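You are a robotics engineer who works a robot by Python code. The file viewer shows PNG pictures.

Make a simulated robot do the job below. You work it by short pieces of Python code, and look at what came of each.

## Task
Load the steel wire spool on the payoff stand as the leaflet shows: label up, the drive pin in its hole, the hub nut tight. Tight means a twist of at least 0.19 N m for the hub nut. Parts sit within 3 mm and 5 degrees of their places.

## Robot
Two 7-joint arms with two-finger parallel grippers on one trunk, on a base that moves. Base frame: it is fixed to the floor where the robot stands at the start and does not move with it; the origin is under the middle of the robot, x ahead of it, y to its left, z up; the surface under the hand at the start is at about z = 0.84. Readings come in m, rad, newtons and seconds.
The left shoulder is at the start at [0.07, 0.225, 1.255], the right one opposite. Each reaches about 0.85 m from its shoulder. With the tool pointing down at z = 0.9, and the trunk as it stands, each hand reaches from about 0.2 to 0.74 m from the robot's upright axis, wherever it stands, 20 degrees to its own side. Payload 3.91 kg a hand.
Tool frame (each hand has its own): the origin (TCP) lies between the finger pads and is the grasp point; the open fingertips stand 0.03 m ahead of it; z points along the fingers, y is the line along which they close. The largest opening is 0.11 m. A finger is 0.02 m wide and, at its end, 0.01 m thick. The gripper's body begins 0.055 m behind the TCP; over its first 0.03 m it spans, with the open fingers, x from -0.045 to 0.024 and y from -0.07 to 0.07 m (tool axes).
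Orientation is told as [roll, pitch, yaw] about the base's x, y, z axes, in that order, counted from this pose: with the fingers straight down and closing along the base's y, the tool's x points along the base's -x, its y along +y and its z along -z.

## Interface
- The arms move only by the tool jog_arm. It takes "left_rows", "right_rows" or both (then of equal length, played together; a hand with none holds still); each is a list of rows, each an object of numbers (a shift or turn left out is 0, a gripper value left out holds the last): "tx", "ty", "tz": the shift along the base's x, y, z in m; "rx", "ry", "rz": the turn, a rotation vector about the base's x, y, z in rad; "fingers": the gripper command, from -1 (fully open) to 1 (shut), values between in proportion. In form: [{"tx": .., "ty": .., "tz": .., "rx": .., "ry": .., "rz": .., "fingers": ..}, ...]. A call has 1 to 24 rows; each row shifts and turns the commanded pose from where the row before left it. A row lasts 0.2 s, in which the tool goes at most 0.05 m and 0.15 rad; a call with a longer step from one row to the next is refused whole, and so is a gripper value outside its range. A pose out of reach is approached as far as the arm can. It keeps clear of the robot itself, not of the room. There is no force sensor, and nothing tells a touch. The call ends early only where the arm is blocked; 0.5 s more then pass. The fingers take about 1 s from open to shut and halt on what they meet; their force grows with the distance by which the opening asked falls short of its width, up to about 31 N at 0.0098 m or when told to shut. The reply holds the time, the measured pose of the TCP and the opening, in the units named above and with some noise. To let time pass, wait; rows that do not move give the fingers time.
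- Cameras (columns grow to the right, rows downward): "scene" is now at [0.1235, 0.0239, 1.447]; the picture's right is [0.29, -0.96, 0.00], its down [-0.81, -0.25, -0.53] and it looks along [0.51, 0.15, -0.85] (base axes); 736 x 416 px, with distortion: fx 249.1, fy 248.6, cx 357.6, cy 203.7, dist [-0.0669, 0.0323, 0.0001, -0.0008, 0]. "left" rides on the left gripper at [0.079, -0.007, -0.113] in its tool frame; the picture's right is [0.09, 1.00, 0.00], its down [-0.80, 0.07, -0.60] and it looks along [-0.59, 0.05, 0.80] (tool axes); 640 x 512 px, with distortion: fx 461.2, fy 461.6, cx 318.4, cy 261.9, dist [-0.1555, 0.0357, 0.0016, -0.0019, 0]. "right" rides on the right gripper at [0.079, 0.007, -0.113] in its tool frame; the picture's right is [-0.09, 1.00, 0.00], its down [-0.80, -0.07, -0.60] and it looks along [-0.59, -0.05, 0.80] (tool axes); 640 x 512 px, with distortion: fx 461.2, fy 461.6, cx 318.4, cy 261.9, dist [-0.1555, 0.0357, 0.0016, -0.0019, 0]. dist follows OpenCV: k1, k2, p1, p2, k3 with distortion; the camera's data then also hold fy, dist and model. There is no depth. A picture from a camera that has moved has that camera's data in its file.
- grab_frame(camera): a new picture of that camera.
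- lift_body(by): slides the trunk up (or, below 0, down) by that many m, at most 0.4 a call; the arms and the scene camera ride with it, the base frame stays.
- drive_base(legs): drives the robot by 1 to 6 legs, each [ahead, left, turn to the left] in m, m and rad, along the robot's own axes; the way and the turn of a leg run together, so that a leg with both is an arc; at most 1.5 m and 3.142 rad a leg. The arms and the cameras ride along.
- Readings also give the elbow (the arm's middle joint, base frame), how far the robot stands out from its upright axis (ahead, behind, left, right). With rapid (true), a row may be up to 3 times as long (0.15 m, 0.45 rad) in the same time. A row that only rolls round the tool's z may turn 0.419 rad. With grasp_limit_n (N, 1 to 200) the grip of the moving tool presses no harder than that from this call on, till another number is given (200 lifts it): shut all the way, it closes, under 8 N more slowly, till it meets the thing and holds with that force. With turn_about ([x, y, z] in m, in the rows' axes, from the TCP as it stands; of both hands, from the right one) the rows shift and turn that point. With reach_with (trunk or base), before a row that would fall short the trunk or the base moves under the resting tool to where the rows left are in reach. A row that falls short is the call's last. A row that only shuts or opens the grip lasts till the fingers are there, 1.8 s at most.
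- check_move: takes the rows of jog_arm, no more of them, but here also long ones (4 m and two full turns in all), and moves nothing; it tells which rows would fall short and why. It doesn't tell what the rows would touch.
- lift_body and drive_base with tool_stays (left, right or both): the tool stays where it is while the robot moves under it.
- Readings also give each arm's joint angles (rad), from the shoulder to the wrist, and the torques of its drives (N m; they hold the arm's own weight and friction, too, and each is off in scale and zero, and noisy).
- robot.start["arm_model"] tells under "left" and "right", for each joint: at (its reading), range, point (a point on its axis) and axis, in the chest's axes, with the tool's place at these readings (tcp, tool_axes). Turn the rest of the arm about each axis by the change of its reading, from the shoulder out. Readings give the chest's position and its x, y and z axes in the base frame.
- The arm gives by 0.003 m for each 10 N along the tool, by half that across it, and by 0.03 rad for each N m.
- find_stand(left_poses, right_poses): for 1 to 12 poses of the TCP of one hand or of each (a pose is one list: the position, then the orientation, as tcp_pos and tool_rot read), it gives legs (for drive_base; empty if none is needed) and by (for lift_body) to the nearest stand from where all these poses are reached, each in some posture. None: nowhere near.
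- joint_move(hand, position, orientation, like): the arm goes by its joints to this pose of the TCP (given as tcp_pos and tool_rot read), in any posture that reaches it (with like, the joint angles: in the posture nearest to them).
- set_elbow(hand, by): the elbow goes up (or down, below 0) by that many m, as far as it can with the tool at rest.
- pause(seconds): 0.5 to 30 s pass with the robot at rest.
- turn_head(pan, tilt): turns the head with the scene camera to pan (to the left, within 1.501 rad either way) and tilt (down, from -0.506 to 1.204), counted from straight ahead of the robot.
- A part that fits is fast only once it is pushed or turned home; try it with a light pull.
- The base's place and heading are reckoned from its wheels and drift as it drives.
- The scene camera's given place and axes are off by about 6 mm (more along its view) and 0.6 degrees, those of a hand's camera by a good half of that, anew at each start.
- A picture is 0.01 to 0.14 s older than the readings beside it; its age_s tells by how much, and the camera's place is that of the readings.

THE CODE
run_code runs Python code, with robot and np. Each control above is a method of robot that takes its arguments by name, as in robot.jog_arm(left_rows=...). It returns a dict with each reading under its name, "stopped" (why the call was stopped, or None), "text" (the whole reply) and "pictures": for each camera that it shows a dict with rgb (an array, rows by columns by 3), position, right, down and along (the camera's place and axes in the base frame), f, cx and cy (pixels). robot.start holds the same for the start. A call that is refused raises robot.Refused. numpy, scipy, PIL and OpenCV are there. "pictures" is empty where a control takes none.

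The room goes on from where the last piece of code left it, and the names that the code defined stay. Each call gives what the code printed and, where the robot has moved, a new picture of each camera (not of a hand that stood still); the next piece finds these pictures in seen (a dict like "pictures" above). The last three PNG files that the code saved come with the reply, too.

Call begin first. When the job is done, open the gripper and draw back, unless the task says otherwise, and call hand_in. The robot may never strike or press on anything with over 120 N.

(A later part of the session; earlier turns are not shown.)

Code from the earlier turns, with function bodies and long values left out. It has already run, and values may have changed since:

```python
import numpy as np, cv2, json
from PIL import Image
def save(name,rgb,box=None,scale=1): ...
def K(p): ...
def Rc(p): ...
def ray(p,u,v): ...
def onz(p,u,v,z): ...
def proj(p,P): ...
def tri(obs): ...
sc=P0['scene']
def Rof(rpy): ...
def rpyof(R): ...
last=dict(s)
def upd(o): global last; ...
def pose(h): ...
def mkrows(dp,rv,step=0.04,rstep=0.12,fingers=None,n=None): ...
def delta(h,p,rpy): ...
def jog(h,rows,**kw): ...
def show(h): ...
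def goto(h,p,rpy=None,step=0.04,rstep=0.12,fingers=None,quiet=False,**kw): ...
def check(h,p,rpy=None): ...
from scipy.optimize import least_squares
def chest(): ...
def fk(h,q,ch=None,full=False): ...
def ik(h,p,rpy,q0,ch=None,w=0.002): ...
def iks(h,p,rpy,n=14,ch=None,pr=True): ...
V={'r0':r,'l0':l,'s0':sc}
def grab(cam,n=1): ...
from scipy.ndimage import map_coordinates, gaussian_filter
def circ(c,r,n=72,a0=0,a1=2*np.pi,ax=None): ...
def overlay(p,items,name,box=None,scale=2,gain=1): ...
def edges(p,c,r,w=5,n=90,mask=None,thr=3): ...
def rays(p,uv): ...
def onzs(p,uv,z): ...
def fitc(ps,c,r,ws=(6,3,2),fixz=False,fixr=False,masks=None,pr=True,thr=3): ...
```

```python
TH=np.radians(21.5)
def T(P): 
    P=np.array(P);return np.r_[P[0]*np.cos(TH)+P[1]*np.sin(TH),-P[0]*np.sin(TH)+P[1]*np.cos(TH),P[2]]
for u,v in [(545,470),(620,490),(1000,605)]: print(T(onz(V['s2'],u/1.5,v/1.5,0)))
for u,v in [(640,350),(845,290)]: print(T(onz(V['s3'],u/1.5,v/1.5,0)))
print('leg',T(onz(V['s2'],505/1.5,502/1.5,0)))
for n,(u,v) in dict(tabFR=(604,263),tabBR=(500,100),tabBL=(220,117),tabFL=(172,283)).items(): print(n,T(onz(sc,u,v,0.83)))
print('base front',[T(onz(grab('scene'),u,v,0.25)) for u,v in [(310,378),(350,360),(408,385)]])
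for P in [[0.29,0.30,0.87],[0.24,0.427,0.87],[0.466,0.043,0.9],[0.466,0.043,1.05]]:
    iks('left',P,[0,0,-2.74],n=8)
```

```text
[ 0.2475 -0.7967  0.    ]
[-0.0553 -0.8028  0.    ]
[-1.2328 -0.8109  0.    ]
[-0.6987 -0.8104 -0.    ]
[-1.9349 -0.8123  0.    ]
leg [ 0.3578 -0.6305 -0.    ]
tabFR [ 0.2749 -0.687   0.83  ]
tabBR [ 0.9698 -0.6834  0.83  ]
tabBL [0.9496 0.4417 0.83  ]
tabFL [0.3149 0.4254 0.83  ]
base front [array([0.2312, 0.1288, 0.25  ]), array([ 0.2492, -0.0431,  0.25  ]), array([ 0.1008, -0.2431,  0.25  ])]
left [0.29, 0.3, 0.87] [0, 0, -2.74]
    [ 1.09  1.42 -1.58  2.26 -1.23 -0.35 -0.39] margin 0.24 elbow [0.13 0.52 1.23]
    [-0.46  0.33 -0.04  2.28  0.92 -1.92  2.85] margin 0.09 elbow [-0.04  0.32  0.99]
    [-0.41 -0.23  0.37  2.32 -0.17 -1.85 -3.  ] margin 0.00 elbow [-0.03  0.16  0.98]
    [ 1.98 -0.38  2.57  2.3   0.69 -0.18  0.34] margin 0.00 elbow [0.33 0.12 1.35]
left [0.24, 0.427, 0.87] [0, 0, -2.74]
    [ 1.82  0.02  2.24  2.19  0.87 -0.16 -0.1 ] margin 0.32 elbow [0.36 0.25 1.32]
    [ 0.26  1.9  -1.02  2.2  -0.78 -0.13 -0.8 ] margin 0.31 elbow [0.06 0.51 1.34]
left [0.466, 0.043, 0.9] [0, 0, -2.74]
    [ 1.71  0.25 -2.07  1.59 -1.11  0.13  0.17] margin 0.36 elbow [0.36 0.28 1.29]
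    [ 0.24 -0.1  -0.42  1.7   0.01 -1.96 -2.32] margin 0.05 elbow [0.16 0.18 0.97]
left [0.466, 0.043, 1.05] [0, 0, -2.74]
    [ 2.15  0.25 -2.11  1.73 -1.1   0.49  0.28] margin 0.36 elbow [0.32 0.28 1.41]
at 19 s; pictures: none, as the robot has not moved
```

```python
o=goto('left',[0.36,0.30,1.10],[0,0,-2.74],quiet=True)
o=upd(robot.joint_move(hand='left',position=[0.47,0.07,1.09],orientation=[0,0,-2.74],like=[2.15,0.25,-2.11,1.73,-1.1,0.49,0.28]))
show('left')
V['l5']=grab('left',2)
```

```text
Traceback (most recent call last):
  File "code15", line 3, in <module>
    o=upd(robot.joint_move(hand='left',position=[0.47,0.07,1.09],orientation=[0,0,-2.74],like=[2.15,0.25,-2.11,1.73,-1.1,0.49,0.28]))
          ~~~~~~~~~~~~~~~~^^^^^^^^^^^^^^^^^^^^^^^^^^^^^^^^^^^^^^^^^^^^^^^^^^^^^^^^^^^^^^^^^^^^^^^^^^^^^^^^^^^^^^^^^^^^^^^^^^^^^^^^^^
Refused: it found no way there; nothing moved
at 20 s; pictures: scene, left
```

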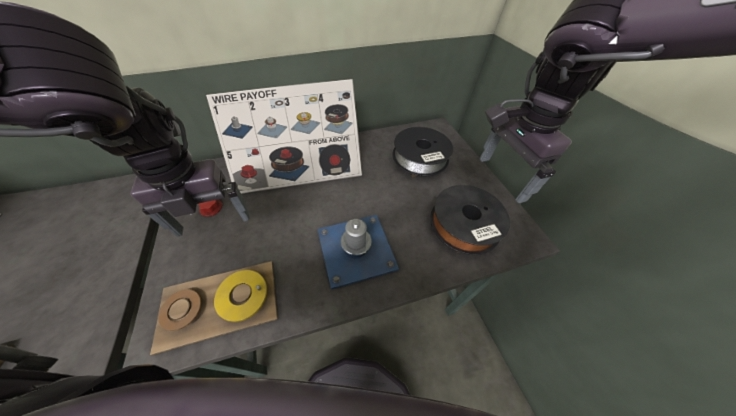

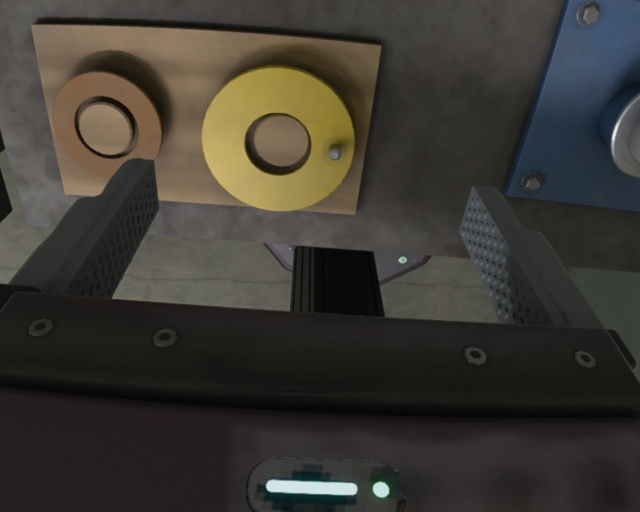

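```python
V['l5']=grab('left',2)
show('left')
for P in [[0.45,0.35,1.05],[0.40,0.30,1.03],[0.5,0.3,1.05],[0.35,0.3,1.0]]:
    iks('left',P,[0,0,-2.74],n=8)
```

```text
left t 19.9 pos [0.3604 0.2997 1.0986] rot [-0.001  0.002 -2.741] w 0.1101 
  q [-0.117  2.313  0.236  2.307 -1.063  0.56  -0.145] 
  tau [ 8.36  5.16  3.43 -5.58  0.07  0.09 -0.34] elbow [0.1133, 0.4421, 1.4577]
left [0.45, 0.35, 1.05] [0, 0, -2.74]
    [-0.55  2.3   0.36  1.89 -1.07  0.47 -0.39] margin 0.27 elbow [0.19 0.44 1.42]
    [ 2.39 -0.29  2.4   1.93  0.81  0.56  0.45] margin 0.12 elbow [0.28 0.15 1.46]
    [ 2.31  1.07 -2.32  1.84 -1.41  0.29 -0.51] margin 0.06 elbow [0.19 0.48 1.35]
left [0.4, 0.3, 1.03] [0, 0, -2.74]
    [-0.52  2.25  0.39  2.14 -1.05  0.36 -0.19] margin 0.31 elbow [0.18 0.45 1.42]
    [ 2.26  1.13 -2.25  2.1  -1.4   0.22 -0.28] margin 0.07 elbow [0.19 0.49 1.34]
    [ 2.52 -0.38  2.57  2.17  0.69  0.46  0.42] margin 0.00 elbow [0.25 0.12 1.48]
left [0.5, 0.3, 1.05] [0, 0, -2.74]
    [ 2.21  0.83 -2.29  1.69 -1.3   0.39 -0.41] margin 0.17 elbow [0.25 0.43 1.37]
    [-0.76  2.43  0.57  1.73 -1.08  0.51 -0.32] margin 0.13 elbow [0.24 0.41 1.41]
    [ 2.36 -0.33  2.49  1.77  0.84  0.61  0.65] margin 0.07 elbow [0.28 0.14 1.45]
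left [0.35, 0.3, 1.0] [0, 0, -2.74]
    [-0.45  2.16  0.26  2.3  -1.03  0.23 -0.16] margin 0.21 elbow [0.16 0.47 1.4 ]
    [ 2.11  1.31 -2.13  2.26 -1.46  0.08 -0.25] margin 0.01 elbow [0.16 0.51 1.3 ]
    [ 2.49 -0.4   2.57  2.33  0.66  0.31  0.33] margin 0.00 elbow [0.25 0.12 1.47]
at 20 s; pictures: none, as the robot has not moved
```

```python
o=upd(robot.lift_body(by=0.10));show('left');print(last['chest position'])
o=goto('left',[0.40,0.32,1.05],[0,0,-2.74])
sol=iks('left',[0.42,0.28,1.05],[0,0,-2.74],n=10)
q,e,m=ik('left',np.array([0.42,0.28,1.05]),[0,0,-2.74],np.array([2.0,0.9,-2.1,2,-1.2,0.1,-0.3]));print(q,e,m)
try:
    o=upd(robot.joint_move(hand='left',position=[0.42,0.28,1.05],orientation=[0,0,-2.74],like=[float(x) for x in q]));show('left')
except robot.Refused as e: print(e)
```

```text
left t 21.7 pos [0.3597 0.2996 1.1974] rot [ 0.001  0.001 -2.741] w 0.1101 
  q [-0.103  2.327  0.22   2.311 -1.047  0.571 -0.145] 
  tau [ 8.21  5.87  3.68 -5.22 -0.12  0.17 -0.31] elbow [0.1129, 0.4384, 1.5594]
[0.0049, -0.0004, 1.3531]
left t 23.6 pos [0.4032 0.3188 1.0534] rot [ 0.001  0.002 -2.741] w 0.1101 
  q [-0.679  2.302  0.25   2.096 -0.82   0.213 -0.209] 
  tau [11.3   5.08  3.89 -2.59  0.07  0.16 -0.33] elbow [0.212, 0.4452, 1.5007]
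left [0.42, 0.28, 1.05] [0, 0, -2.74]
    [-0.86  2.31  0.49  2.04 -0.92  0.19 -0.15] margin 0.25 elbow [0.24 0.44 1.48]
    [ 1.89  1.06 -2.11  1.99 -1.27  0.04 -0.28] margin 0.19 elbow [0.23 0.48 1.4 ]
[ 1.8888  1.0619 -2.1069  1.9914 -1.2734  0.0367 -0.2755] 1.3834832560738841e-05 0.19264855975892514
left t 28.9 pos [0.4202 0.2795 1.0502] rot [ 0.004 -0.002 -2.734] w 0.1101 
  q [ 1.841  1.082 -2.026  2.002 -1.318  0.023 -0.269] 
  tau [12.2  -1.07  5.85 -0.67  0.    0.05 -0.31] elbow [0.2237, 0.4845, 1.3892]
at 29 s; pictures: scene, right, left
```

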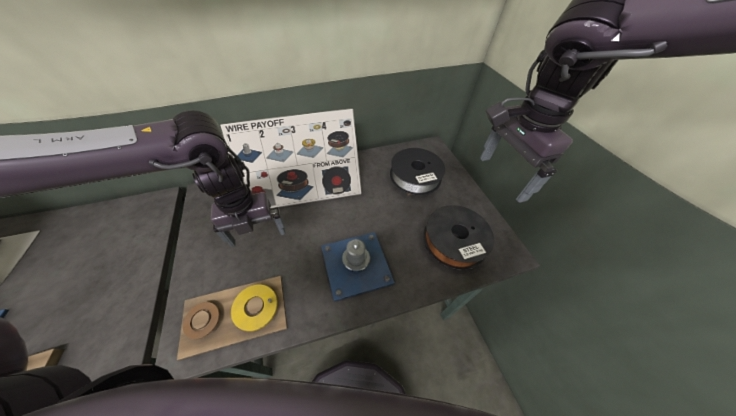

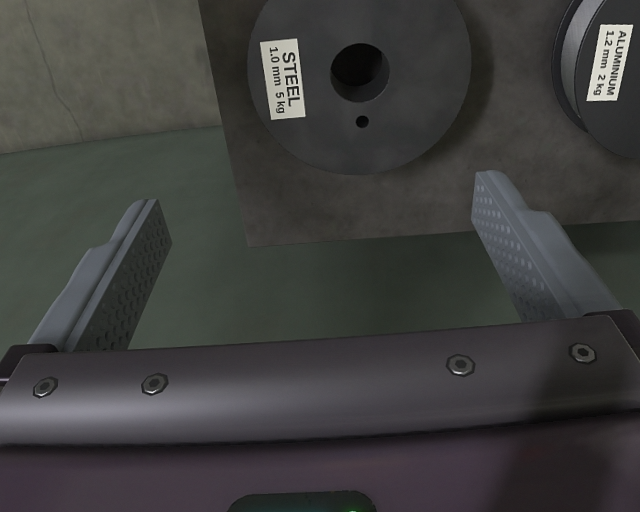

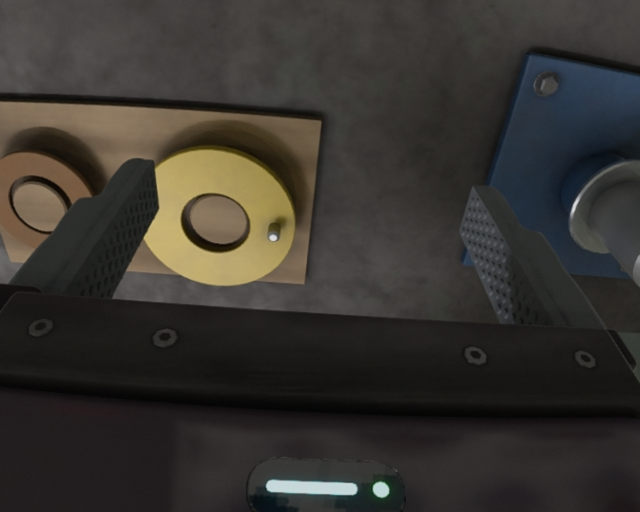

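```python
V['l6']=grab('left',2);V['r2']=grab('right',2)
o=goto('left',[0.48,0.05,1.06],[0,0,-2.74]);V['l7']=grab('left',2);save('a.png',V['l7']['rgb'])
o=goto('left',[0.455,0.07,1.06],[0,0,-1.17]);V['l8']=grab('left',2);save('b.png',V['l8']['rgb'])
o=goto('left',[0.47,0.03,1.06],[0,0,-2.74],quiet=True)
o=goto('left',[0.47,0.03,1.06],[0,0,1.97]);V['l9']=grab('left',2)
```

```text
left t 31.3 pos [0.4812 0.0509 1.0616] rot [-0.002 -0.005 -2.743] w 0.1101 
  q [ 1.805  0.307 -1.97   1.628 -1.232  0.202  0.14 ] 
  tau [17.46  0.96  5.73 -1.79 -0.02  0.   -0.31] elbow [0.3565, 0.2997, 1.4149]
left t 34.5 pos [0.4535 0.0666 1.0579] rot [-0.005  0.01  -1.174] w 0.1101 
  q [ 1.787  0.391 -1.937  1.759 -1.264  0.147  1.749] 
  tau [16.44  0.19  5.92 -1.71 -0.16  0.06 -0.31] elbow [0.3521, 0.3214, 1.4111]
left t 41.5 pos [0.4705 0.0297 1.0612] rot [-0.001  0.003  1.973] w 0.1101 
  q [ 2.023  0.147 -2.241  1.695 -0.923  0.37  -1.218] 
  tau [17.29  1.94  4.25 -3.6  -0.02  0.14 -0.32] elbow [0.343, 0.2514, 1.4743]
at 42 s; pictures: scene, left, a.png, b.png
```

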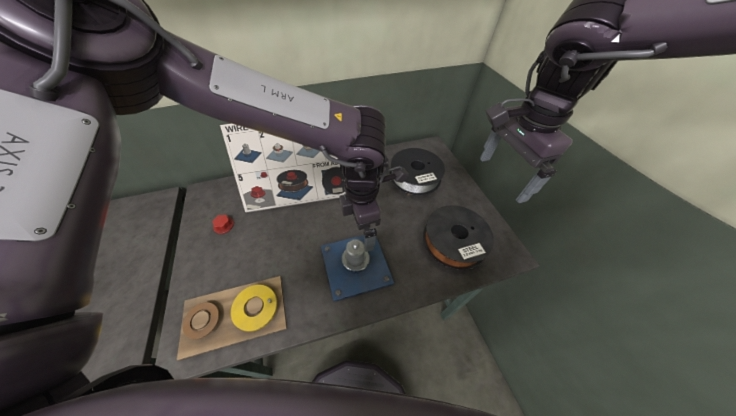

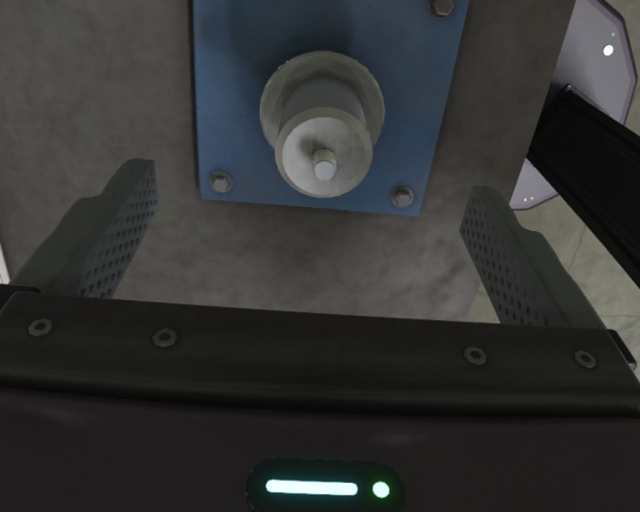

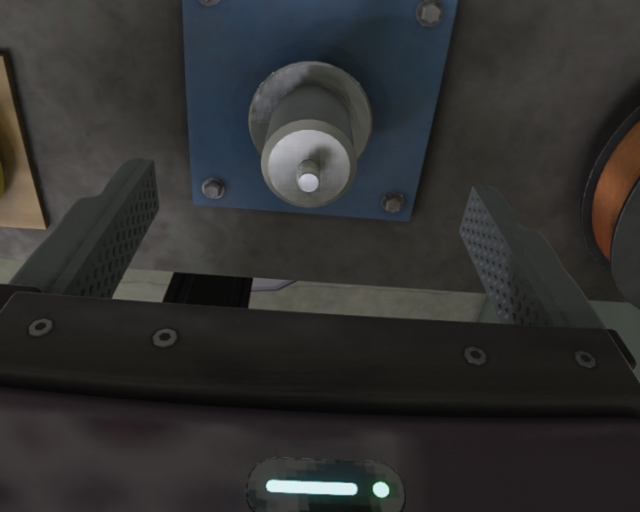

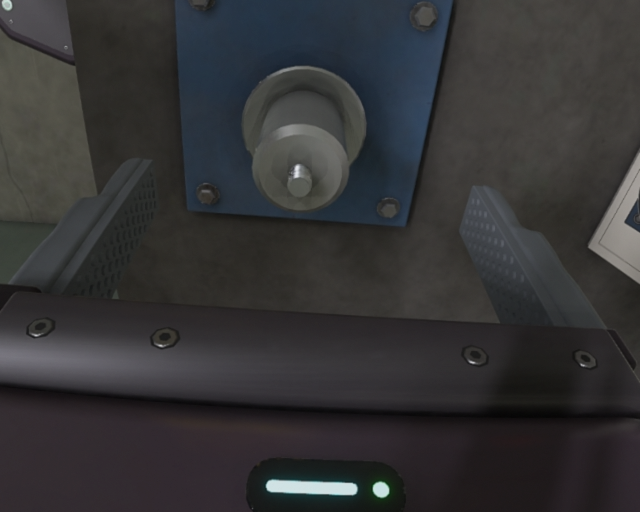

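```python
OBS={
'stud':[('l7',308,182.5),('l8',299,186),('l9',324,171)],
'bBR':[('l7',429,13),('l8',388,208),('l6',546,84)],
'bFL':[('l7',213,188),('l9',402,196),('l5',531,182)],
'bFR':[('l7',393,203),('l8',207,194),('l9',442,5)],
'bBL':[('l8',424,15),('l9',221,182),('l5',588,13),('l0',50,214)],
'cFL':[('l7',193,206),('l9',419,215),('l5',506,194)],
'cFR':[('l7',409,221),('l8',187,210)],
'cBL':[('l8',406,226),('l9',201,198),('l6',527,55)],
'pin':[('l0',128,37),('l2',246,151),('l4',453,205),('l5',335,153),('l6',273,236)],
'wBR':[('l0',156,123),('l2',345,173),('l4',508,78),('l5',381,45),('l6',321,120)],
'wFR':[('l2',165,159),('l4',453,263),('l5',355,213),('l6',304,283),('l7',45,228)],
'wBL':[('l0',448,28),('l4',83,42),('l5',32,25)],
}
OBS['bBL'].append(('l6',546,84));OBS['bBR']=OBS['bBR'][:2];OBS['cBL']=OBS['cBL'][1:]
def sheet(obs,name,h=14,sc_=5,cols=9,gain=1.5):
    tiles=[]
    for k,l_ in obs.items():
        for v,u0,v0 in l_:
            im=V[v]['rgb'];M=np.array([[sc_,0,(h-u0)*sc_],[0,sc_,(h-v0)*sc_]],float)
            t=cv2.warpAffine(im,M,(2*h*sc_,2*h*sc_),flags=cv2.INTER_CUBIC);t=np.clip(t*gain,0,255).astype(np.uint8)
            cv2.drawMarker(t,(h*sc_,h*sc_),(255,0,0),cv2.MARKER_CROSS,8,1);cv2.putText(t,k+' '+v,(2,12),0,0.45,(0,255,0),1);tiles.append(t)
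    while len(tiles)%cols: tiles.append(np.zeros_like(tiles[0]))
    Image.fromarray(np.vstack([np.hstack(tiles[i:i+cols]) for i in range(0,len(tiles),cols)])).save(name)
sheet(OBS,'a.png')
for k,l_ in OBS.items(): print(k,tri([(V[v],u,w) for v,u,w in l_]))
```

```text
stud (array([0.4573, 0.0444, 0.9676]), [array([3.8, 0.3]), array([ 6., -2.]), array([5.7, 2.5])])
bBR (array([0.5495, 0.0056, 0.8491]), [array([2.5, 3.6]), array([ 2.7, -2.4])])
bFL (array([0.3633, 0.0844, 0.8459]), [array([ 2.2, -1.4]), array([2.4, 2.9]), array([ 0.2, -1.4])])
bFR (array([ 0.4186, -0.0499,  0.849 ]), [array([2.7, 0.6]), array([ 4.6, -1.9]), array([5.1, 2.5])])
bBL (array([0.496 , 0.1378, 0.8475]), [array([4.7, 0.2]), array([4.7, 0.6]), array([2.8, 2.7]), array([ 3.9, -0.8]), array([ 2.6, -0.3])])
cFL (array([0.3397, 0.0939, 0.8429]), [array([ 2.3, -3. ]), array([1.7, 2.8]), array([-0.1,  0.6])])
cFR (array([ 0.4072, -0.0732,  0.8461]), [array([1.8, 2.9]), array([ 2.3, -2.6])])
cBL (array([0.5059, 0.1625, 0.843 ]), [array([3.3, 1.3]), array([ 2.5, -3.6])])
pin (array([0.3102, 0.2586, 0.881 ]), [array([ 4.5, -0.7]), array([2.4, 0.3]), array([1.2, 1.5]), array([0.8, 3.4]), array([ 1.6, -0.5])])
wBR (array([0.3924, 0.2626, 0.8449]), [array([ 3.9, -0.6]), array([1.7, 0. ]), array([1.5, 1.7]), array([1.2, 2.2]), array([1.6, 0.4])])
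wFR (array([0.2553, 0.2069, 0.8462]), [array([ 3.6, -0.4]), array([-0.6,  0.4]), array([-0.4,  2.2]), array([-0. , -0.4]), array([1.1, 1.1])])
wBL (array([0.2899, 0.5087, 0.8484]), [array([4.1, 1.6]), array([4.3, 1.6]), array([1.1, 1.2])])
at 42 s; pictures: a.png
```

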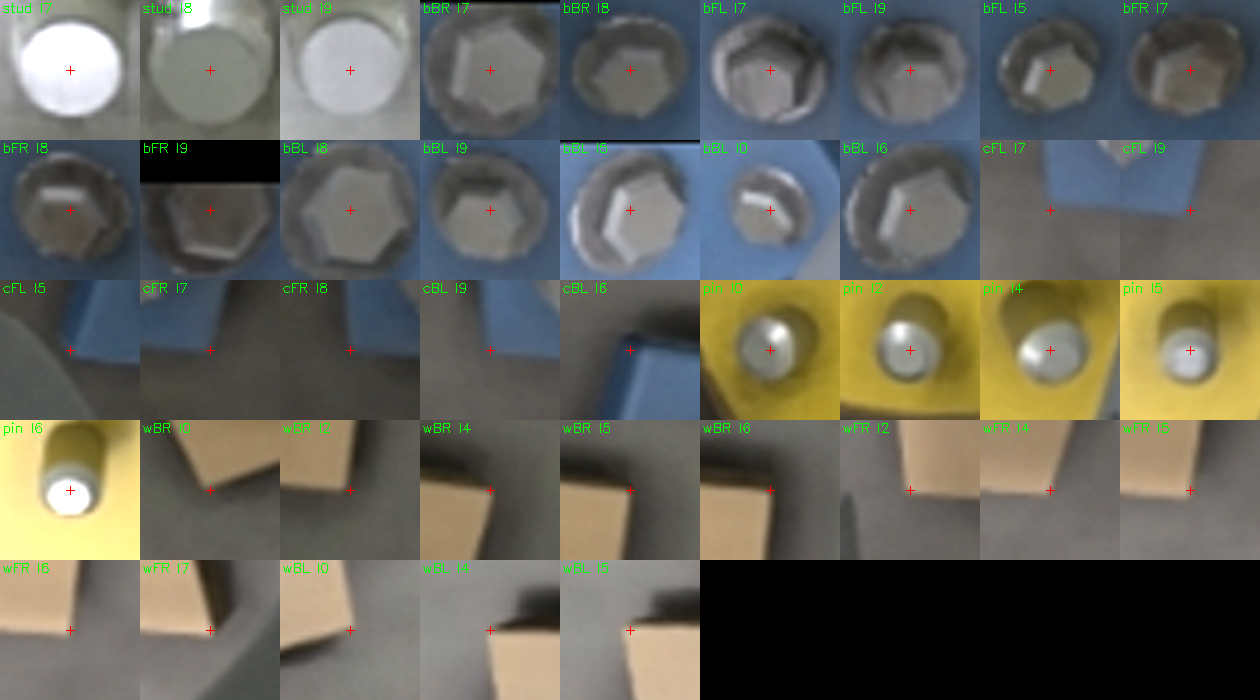

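```python
OBS={
'stud':[('l7',308.2,182.3),('l8',299.4,187.4),('l9',323.8,170.4)],
'bBR':[('l7',431.6,13.2),('l8',388.2,210)],
'bFL':[('l7',211.6,191.2),('l9',403.2,199.4),('l5',533.4,183.8)],
'bFR':[('l7',394,205.8),('l8',207,197),('l9',444.4,5.4)],
'bBL':[('l8',426.6,15.6),('l9',219.8,185.2),('l5',592,13.4),('l0',48.4,216.4),('l6',550,84.4)],
'cFL':[('l7',193,205),('l9',419,215.6),('l5',507,195.6)],
'cFR':[('l7',409.6,221.4),('l8',187,210.4)],
'cBL':[('l9',200.6,197.2),('l6',527.4,54.4)],
'pin':[('l0',127,37),('l2',245.8,152.2),('l4',453.6,206),('l5',335,154.6),('l6',272.6,237.4)],
'wBR':[('l0',155.6,122.8),('l2',344.2,173.2),('l4',508,78),('l5',380.8,44.6),('l6',321,120)],
'wFR':[('l2',164.2,159.8),('l4',452.6,263.6),('l5',355.2,214),('l6',304.4,283.6),('l7',45.6,229.2)],
'wBL':[('l0',448.6,27.6),('l4',83,42),('l5',32,25)],
}
def corr(p,c):
    q=dict(p);R=Rc(p);q['position']=np.array(p['position'])+R@c[:3]
    R2=R@cv2.Rodrigues(np.array(c[3:6],float))[0];q['right'],q['down'],q['along']=R2.T
    return q
def BA(OBS,fixed={},sv=(0.0005,0.0015)):
    names=list(OBS);views=sorted({v for l_ in OBS.values() for v,_,_ in l_});cams=sorted({v[0] for v in views}-set(fixed))
    X0=np.array([tri([(V[v],u,w) for v,u,w in OBS[k]])[0] for k in names])
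    nc,nv=len(cams),len(views)
    byv={v:[(i,u,w) for i,k in enumerate(names) for vv,u,w in OBS[k] if vv==v] for v in views}
    def f(x):
        C=x[:6*nc].reshape(-1,6);D=x[6*nc:6*(nc+nv)].reshape(-1,6);X=x[6*(nc+nv):].reshape(-1,3);r=[]
        for j,v in enumerate(views):
            c=fixed[v[0]] if v[0] in fixed else C[cams.index(v[0])]
            a=np.array(byv[v]);r.append(((proj(corr(V[v],c+D[j]),X[a[:,0].astype(int)])-a[:,1:])/0.5).ravel())
        for i,cn in enumerate(cams): r.append(C[i]/(np.r_[[0.003]*3,[0.006]*3]*(2 if cn=='s' else 1)))
        r.append((D/np.r_[[sv[0]]*3,[sv[1]]*3]).ravel())
        return np.concatenate(r)
    res=least_squares(f,np.r_[np.zeros(6*(nc+nv)),X0.ravel()],x_scale=0.001,loss='soft_l1',f_scale=2)
    x=res.x;cov=np.linalg.inv(res.jac.T@res.jac);sd=np.sqrt(np.diag(cov))
    C=dict(zip(cams,x[:6*nc].reshape(-1,6)));D=dict(zip(views,x[6*nc:6*(nc+nv)].reshape(-1,6)));X=dict(zip(names,x[6*(nc+nv):].reshape(-1,3)))
    print('cost',res.cost,'n',len(res.fun)-len(x));
    for i,c in enumerate(cams): print(c,C[c],'sd',sd[6*i:6*i+6])
    for v in views: print(v,D[v])
    for i,k in enumerate(names): print(k,X[k],sd[6*(nc+nv)+3*i:][:3])
    return C,D,X
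CAL,D,X=BA(OBS)
```

```text
cost 15.318195313282036 n 46
l [0.0018 0.0013 0.001  0.002  0.0027 0.0012] sd [0.0005 0.002  0.0026 0.0033 0.0016 0.0018]
l0 [-0.0001  0.0001  0.     -0.0001 -0.0002 -0.0006]
l2 [-0.0001  0.0002  0.0001 -0.0008 -0.0002 -0.0003]
l4 [ 0.     -0.0002  0.0004  0.0004  0.0001  0.    ]
l5 [-0.0002  0.0005 -0.0004 -0.0007 -0.0015  0.0003]
l6 [-0.0002 -0.0005  0.0001  0.0014 -0.0005 -0.0001]
l7 [ 0.0003  0.0001  0.0001 -0.0003  0.0007  0.0007]
l8 [ 0.0002 -0.0002 -0.0002  0.0009  0.0005  0.0004]
l9 [ 0.0001  0.0001 -0.     -0.0006  0.0011 -0.0004]
stud [0.458  0.0433 0.9698] [0.0004 0.0004 0.0032]
bBR [0.5518 0.0037 0.8514] [0.0007 0.0008 0.0036]
bFL [0.3631 0.0821 0.8528] [0.0006 0.0005 0.0033]
bFR [ 0.4197 -0.0503  0.856 ] [0.0006 0.0007 0.0034]
bBL [0.4966 0.1382 0.8536] [0.0005 0.0005 0.0032]
cFL [0.3399 0.0912 0.8458] [0.0006 0.0005 0.0033]
cFR [ 0.4095 -0.0744  0.8468] [0.0008 0.0012 0.0037]
cBL [0.5049 0.1608 0.8438] [0.0006 0.0006 0.0032]
pin [0.3115 0.2578 0.8832] [0.0004 0.0005 0.0032]
wBR [0.3934 0.2618 0.8454] [0.0004 0.0005 0.0033]
wFR [0.2554 0.2036 0.8449] [0.0005 0.0005 0.0033]
wBL [0.2894 0.5089 0.8459] [0.0007 0.0009 0.0035]
at 42 s; pictures: none, as the robot has not moved
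```

```python
def C_(v): return corr(V[v],CAL[v[0]]+D.get(v,0))
Y=[C_(v) for v in ['l2','l4','l5','l6','l3']]
yo=fitc(Y,[0.292,0.298,0.869],0.059); yi=fitc(Y,yo[:3],0.0255,ws=(3,2,2))
B=[C_(v) for v in ['l3','l4','l5','l6']]
bo=fitc(B,[0.2415,0.427,0.868],0.043); bi=fitc(B,bo[:3],0.0255,ws=(3,2,2))
S=[C_(v) for v in ['l7','l8','l9']]
st=fitc(S,[0.458,0.0433,0.9698],0.005,ws=(2,2))
ims=[overlay(C_(v),[circ(yo[:3],yo[3]),circ(yi[:3],yi[3]),circ(bo[:3],bo[3]),circ(bi[:3],bi[3])],None,box=b,scale=3) for v,b in [('l4',(90,70,500,280)),('l6',(0,110,410,320))]]
Image.fromarray(np.vstack(ims)).save('a.png')
print('collar',tri([(S[0],310,119),(S[1],304,123),(S[2],322,110)]),'top',tri([(S[0],309,163),(S[1],301,171),(S[2],324,155)]))
ims=[overlay(p,[circ(st[:3],st[3],20)],None,box=(230,40,400,220),scale=3,gain=1.3) for p in S]
Image.fromarray(np.hstack(ims)).save('b.png')
```

```text
fit [0.2933 0.2982 0.87   0.0596] n [80, 86, 90, 85, 68] med res mm 0.21
fit [0.2934 0.2983 0.8702 0.0261] n [90, 90, 90, 90, 90] med res mm 0.21
fit [0.2438 0.4258 0.8671 0.0446] n [86, 76, 78, 37] med res mm 0.22
fit [0.2438 0.4257 0.8674 0.0262] n [90, 77, 90, 69] med res mm 0.21
fit [0.4578 0.0433 0.9696 0.005 ] n [90, 78, 87] med res mm 0.15
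collar (array([0.4576, 0.0434, 0.8758]), [array([ 0.2, -0.1]), array([ 0.1, -0.1]), array([0.2, 0.2])]) top (array([0.4583, 0.0434, 0.9499]), [array([-0.1,  1.7]), array([ 0.3, -0.8]), array([-1.3, -0.9])])
at 42 s; pictures: a.png, b.png
```

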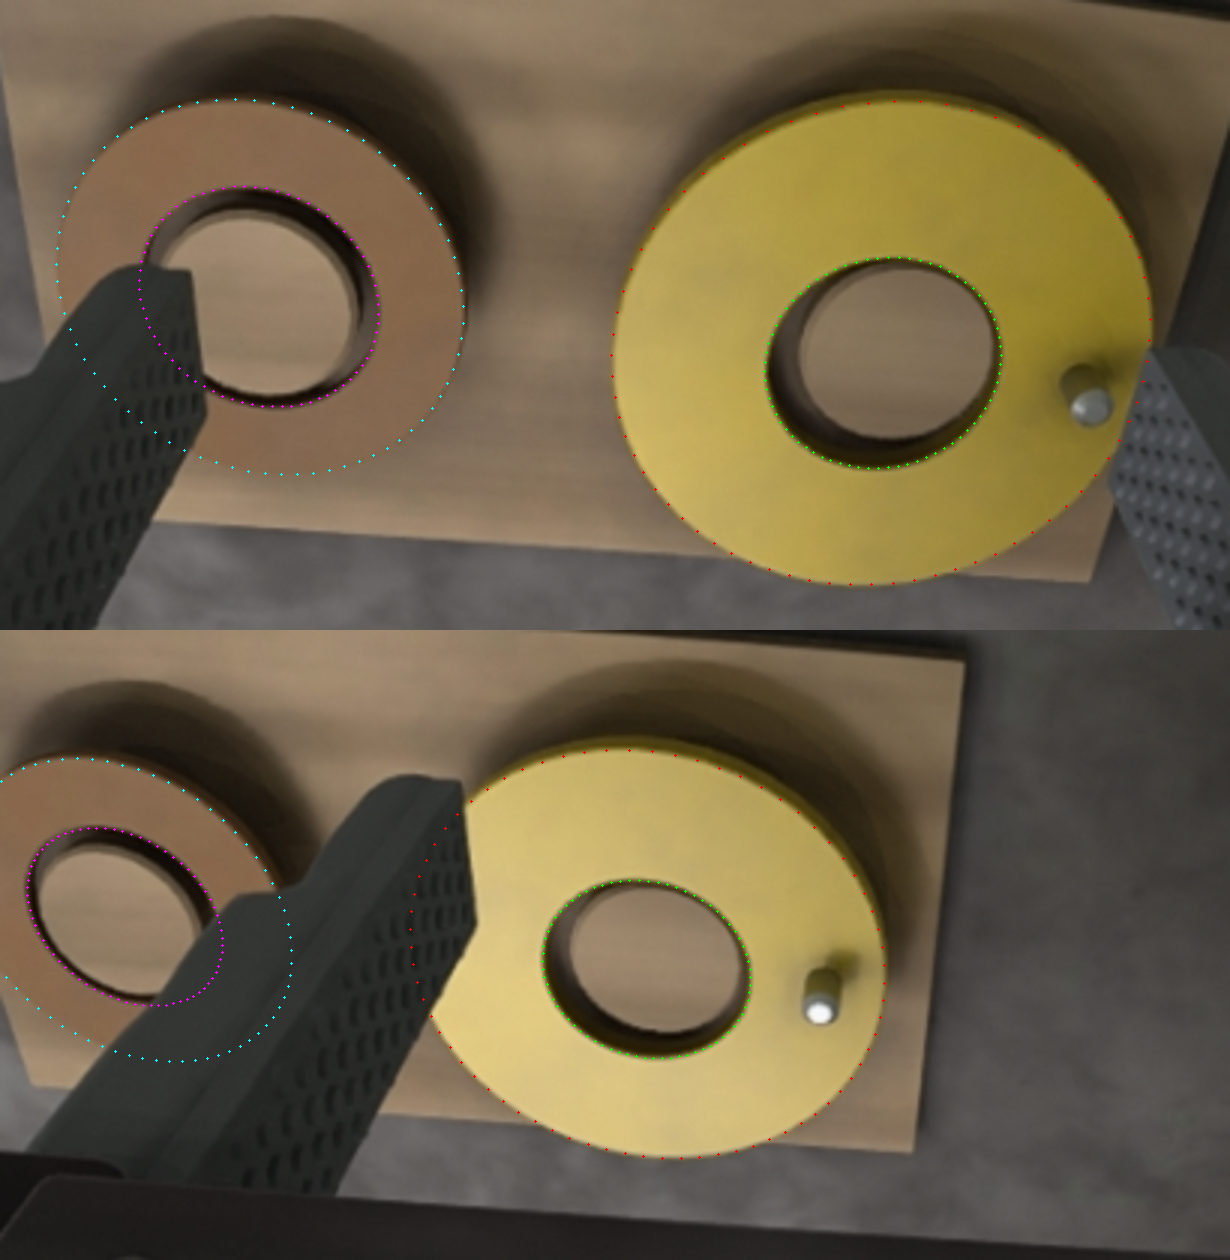

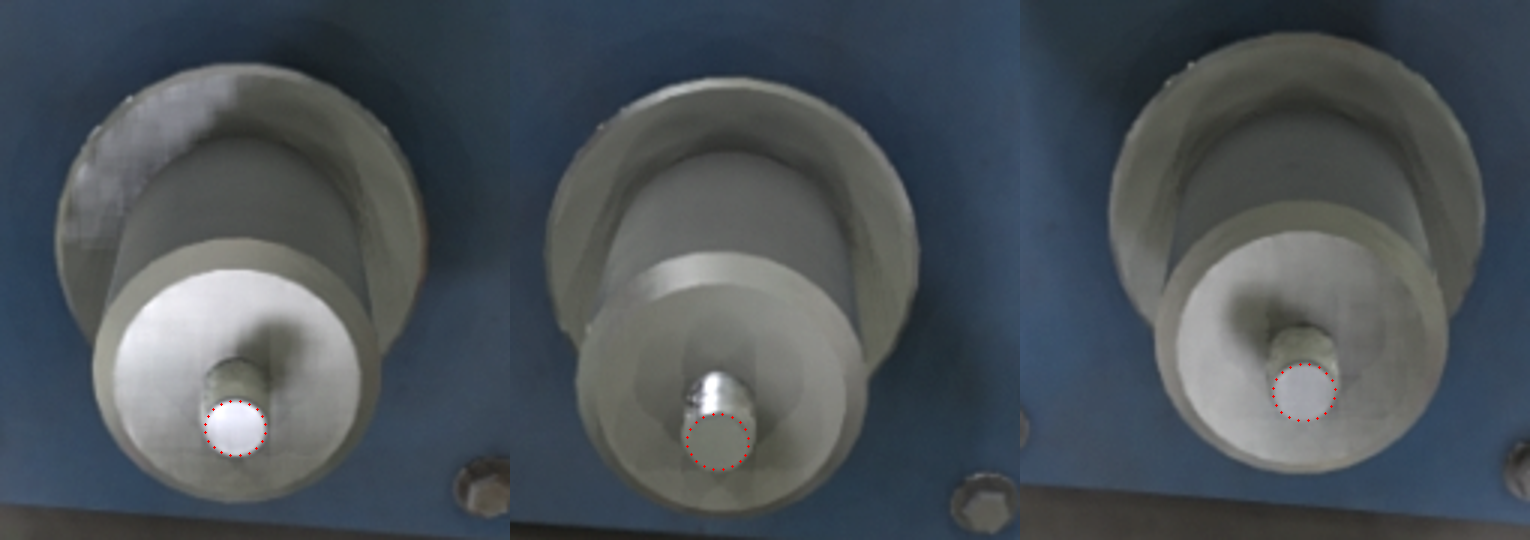

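```python
top=fitc(S,[0.4578,0.0433,0.952],0.021,ws=(3,2,2)); top2=fitc(S,[0.4578,0.0433,0.947],0.025,ws=(2,2,2)); col=fitc(S,[0.4578,0.0433,0.877],0.04,ws=(3,2,2),masks=[lambda u,v,a:v<140]*3)
ims=[overlay(p,[circ(top[:3],top[3],40),circ(top2[:3],top2[3],40),circ(col[:3],col[3],40)],None,box=(230,40,400,220),scale=3,gain=1.3) for p in S]
Image.fromarray(np.hstack(ims)).save('b.png')
def tilt(psi,al): return [0,al,(psi+np.pi+np.pi)%(2*np.pi)-np.pi]
def tcp_for(pt,rpy,off): return np.array(pt)-Rof(rpy)@np.array(off)
qc=np.array(last['left_joint angles'])
for name,pt in [('pick',[0.2438,0.4258,0.865]),('place',[0.4578,0.0433,0.879]),('over',[0.4578,0.0433,1.0])]:
    for psi in [-90,-60,-30,0,30,60,110]:
        rp=tilt(np.radians(psi),np.radians(46));P=tcp_for(pt,rp,[0,0,0.02])
        q,e,m=ik('left',P,rp,np.array([1.2,0.8,-1.6,2,-0.8,-0.5,0]))
        print(name,psi,np.round(q,2),'e %.4f m %.2f'%(e,m),np.round(fk('left',q,None,True)[2][3],2))
```

```text
fit [0.4579 0.0433 0.9539 0.0213] n [80, 69, 63] med res mm 0.14
fit [0.458  0.0431 0.9475 0.0246] n [52, 60, 48] med res mm 0.19
fit [0.4579 0.0433 0.8859 0.0399] n [47, 50, 57] med res mm 0.18
pick -90 [-1.15  1.73 -0.07  1.49 -0.18  0.92 -2.93] e 0.0109 m 0.00 [0.12 0.52 1.36]
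pick -60 [-0.15  1.63 -1.23  1.59  0.32  0.71 -2.41] e 0.0000 m 0.60 [0.08 0.52 1.36]
pick -30 [-0.18  1.62 -1.43  1.74  0.74  0.28 -2.03] e 0.0000 m 0.72 [0.08 0.52 1.35]
pick 0 [-0.23  1.55 -1.46  1.91  0.95 -0.21 -1.86] e 0.0000 m 0.52 [0.07 0.52 1.33]
pick 30 [-0.29  1.4  -1.34  2.01  1.1  -0.7  -1.79] e 0.0000 m 0.37 [0.06 0.51 1.29]
pick 60 [ 1.18  1.1  -2.43  2.05 -0.94 -1.4   0.58] e 0.0001 m 0.14 [0.2  0.48 1.29]
pick 110 [ 1.39  0.67 -2.52  1.78 -1.39 -0.38  1.66] e 0.0000 m 0.05 [0.31 0.4  1.3 ]
place -90 [ 1.08  0.74 -1.78  1.49 -0.48  0.32 -2.44] e 0.0000 m 0.56 [0.28 0.41 1.24]
place -60 [ 0.77  0.86 -1.54  1.75 -0.26 -0.18 -2.22] e 0.0000 m 0.77 [0.22 0.44 1.21]
place -30 [ 0.98  0.75 -1.97  1.86  0.18 -0.71 -1.81] e 0.0001 m 0.59 [0.26 0.41 1.22]
place 0 [ 1.01  0.52 -2.01  1.8   0.07 -1.25 -1.26] e 0.0000 m 0.55 [0.3  0.35 1.21]
place 30 [ 0.7   0.32 -1.53  1.59 -0.47 -1.64 -0.75] e 0.0000 m 0.37 [0.26 0.3  1.13]
place 60 [ 0.6   0.11 -1.36  1.31 -0.07 -1.89 -0.88] e 0.0000 m 0.12 [0.24 0.23 1.11]
place 110 [ 1.39 -0.4  -2.51  0.8  -1.47  0.45  1.51] e 0.0666 m 0.00 [0.34 0.09 1.29]
over -90 [ 1.22  0.9  -1.61  1.78 -0.7   0.27 -2.3 ] e 0.0000 m 0.70 [0.26 0.44 1.29]
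over -60 [ 1.    1.02 -1.49  2.05 -0.49 -0.25 -1.96] e 0.0001 m 0.47 [0.22 0.47 1.26]
over -30 [ 0.7   0.92 -1.31  2.17 -0.34 -0.86 -1.77] e 0.0000 m 0.34 [0.2  0.45 1.21]
over 0 [ 0.76  0.64 -1.36  2.1  -0.66 -1.43 -1.09] e 0.0000 m 0.42 [0.25 0.39 1.18]
over 30 [ 1.84 -0.32 -2.32  1.77 -1.4  -0.33  1.07] e 0.0000 m 0.06 [0.35 0.11 1.42]
over 60 [ 1.8  -0.4  -2.34  1.47 -1.47  0.07  1.24] e 0.0168 m 0.00 [0.34 0.09 1.4 ]
over 110 [ 1.77 -0.4  -2.49  1.13 -1.47  0.7   1.57] e 0.0550 m 0.00 [0.34 0.09 1.39]
at 42 s; pictures: b.png
```

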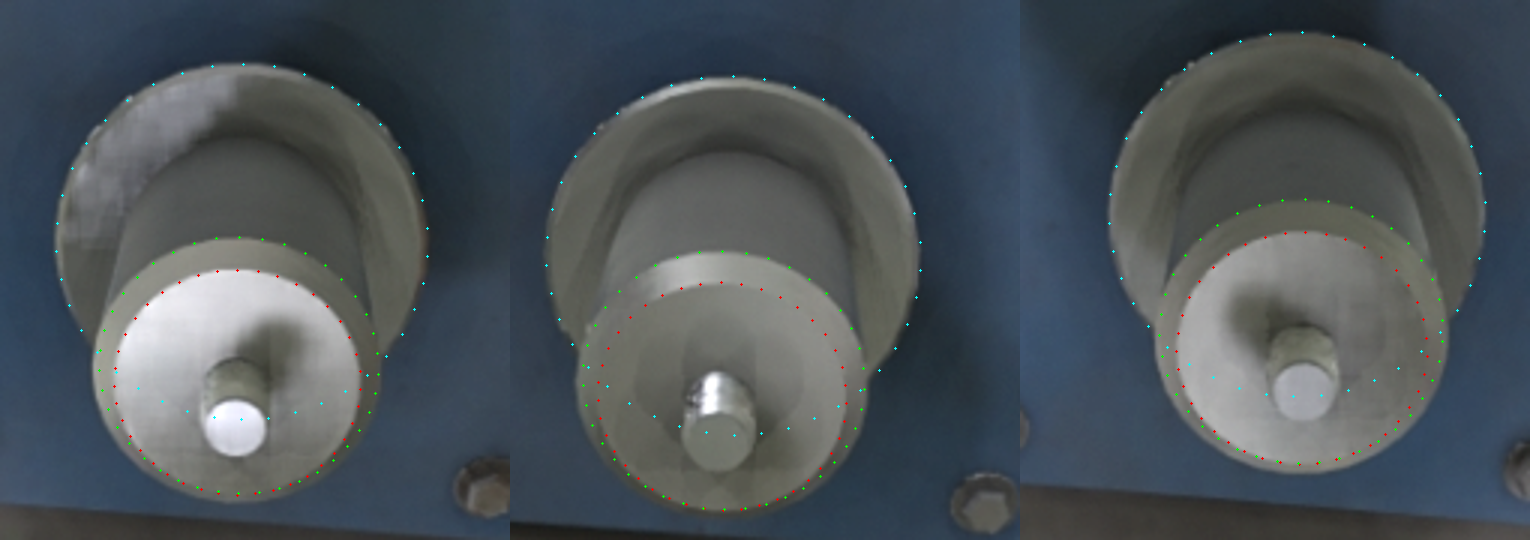

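```python
SP=np.array([0.4579,0.0433])
rpW=tilt(np.radians(-45),np.radians(45))
P=tcp_for([*SP,1.03],rpW,[0,0,0.02])
check('left',P,rpW)
o=goto('left',P+[-0.03,0.03,0],rpW);V['l10']=grab('left',2)
overlay(corr(V['l10'],CAL['l']),[circ(top[:3],top[3],40),circ(st[:3],st[3],20),circ(col[:3],col[3],40),np.array([X[k] for k in X])],'a.png',scale=2)
P=tcp_for([0.2438,0.4258,0.95],rpW,[0,0,0.02])
check('left',P,rpW)
```

```text
every row is in reach
left t 44.5 pos [0.4187 0.0827 1.0429] rot [0.008 0.789 2.36 ] w 0.1101 
  q [ 1.637  1.07  -2.192  2.314 -0.258 -0.496 -1.573] 
  tau [10.31 -0.18  5.08  3.12  1.43 -0.03 -0.28] elbow [0.2304, 0.4798, 1.3508]
every row is in reach
at 45 s; pictures: scene, left, a.png
```

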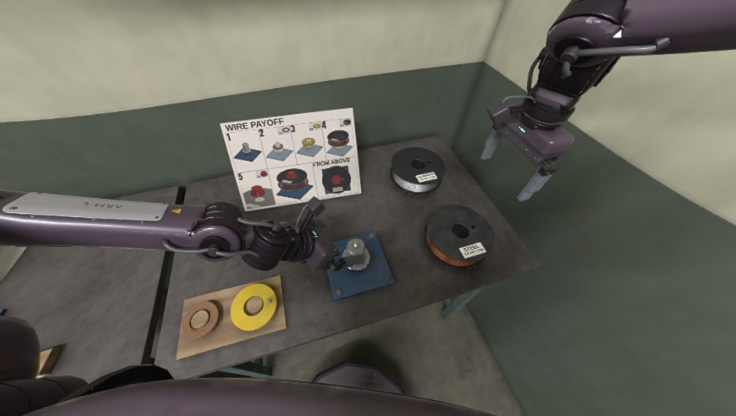

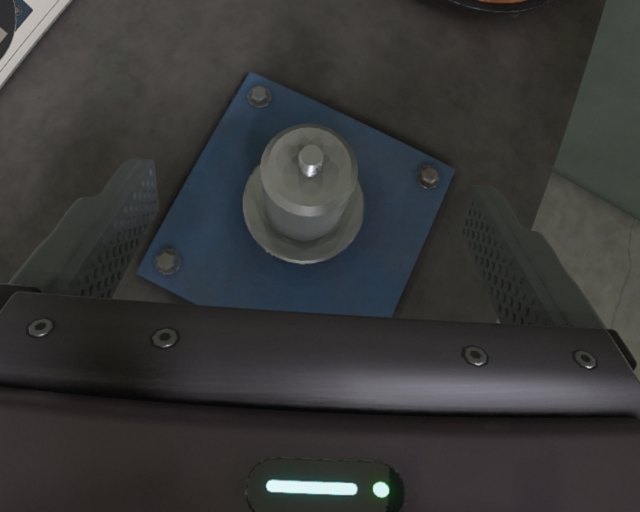

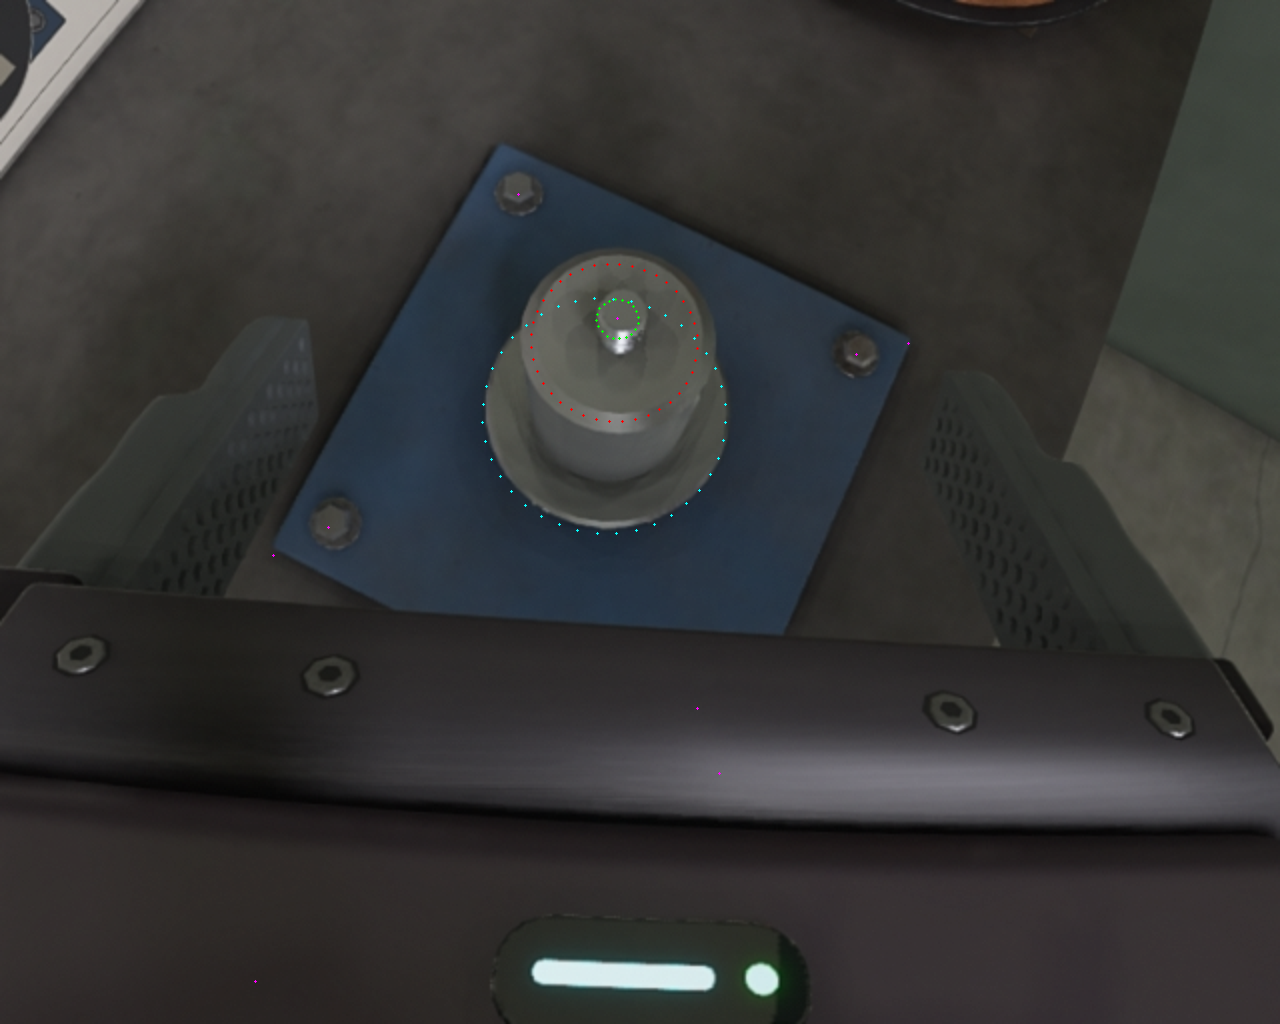

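```python
for k,uv in dict(stud=(310.8,155.5),bBR=(259.3,93.3),bFR=(429.3,175.3),bBL=(165.5,260),cFR=(454,168.5),cBL=(137.5,272)).items(): OBS[k].append(('l10',*uv))
CAL,D,X=BA(OBS)
o=goto('left',P+[0,0,0.03],rpW)
o=goto('left',P,rpW);V['l11']=grab('left',2)
overlay(corr(V['l11'],CAL['l']),[circ(bo[:3],bo[3],40),circ(bi[:3],bi[3],40),circ(yo[:3],yo[3],40),np.array([X[k] for k in X])],'a.png',scale=2)
```

```text
cost 25.72086585120387 n 58
l [ 0.0015  0.0021 -0.0016 -0.0001  0.0033  0.0013] sd [0.0004 0.0007 0.001  0.0017 0.0013 0.0016]
l0 [-0.0001  0.      0.      0.0001 -0.     -0.0004]
l10 [-0.0005  0.0001 -0.0004 -0.0006 -0.0003 -0.0016]
l2 [-0.0001  0.0002  0.0001 -0.0007 -0.0002 -0.0004]
l4 [ 0.     -0.0002  0.0005  0.0003  0.0001  0.0001]
l5 [-0.0001  0.0005 -0.0004 -0.0007 -0.0016  0.0004]
l6 [-0.0001 -0.0005  0.      0.0015 -0.0003  0.0004]
l7 [ 0.0005  0.0001  0.0003 -0.0002  0.0007  0.0003]
l8 [ 0.0002 -0.0003 -0.      0.0006  0.0009  0.0009]
l9 [ 0.0003  0.0001 -0.0001 -0.0001  0.0009  0.0003]
stud [0.458  0.0432 0.9714] [0.0004 0.0004 0.001 ]
bBR [0.552  0.0041 0.8551] [0.0006 0.0007 0.0017]
bFL [0.3631 0.082  0.8553] [0.0005 0.0005 0.0014]
bFR [ 0.4193 -0.0508  0.8572] [0.0005 0.0007 0.0014]
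bBL [0.4967 0.138  0.8559] [0.0004 0.0004 0.0013]
cFL [0.3398 0.091  0.8483] [0.0006 0.0005 0.0015]
cFR [ 0.41   -0.0739  0.8501] [0.0006 0.0011 0.0019]
cBL [0.5054 0.1603 0.8465] [0.0005 0.0005 0.0014]
pin [0.3114 0.2577 0.8855] [0.0004 0.0005 0.0014]
wBR [0.3935 0.2617 0.8477] [0.0004 0.0005 0.0015]
wFR [0.2553 0.2035 0.8475] [0.0005 0.0005 0.0015]
wBL [0.2893 0.5092 0.8481] [0.0007 0.0009 0.0019]
left t 47.8 pos [0.233  0.435  0.9959] rot [-0.003  0.786  2.354] w 0.1101 
  q [ 1.267  2.246 -2.051  2.044 -0.438  0.559 -2.567] 
  tau [-3.48  3.55  4.33  1.57  0.8   0.78 -0.29] elbow [-0.1002, 0.4713, 1.3917]
left t 48.6 pos [0.2334 0.4369 0.964 ] rot [-0.003  0.786  2.352] w 0.1101 
  q [ 1.318  2.152 -2.203  1.953 -0.34   0.545 -2.59 ] 
  tau [-3.09  3.12  4.24  1.75  0.63  0.76 -0.3 ] elbow [-0.0764, 0.4841, 1.3835]
at 49 s; pictures: scene, left, a.png
```

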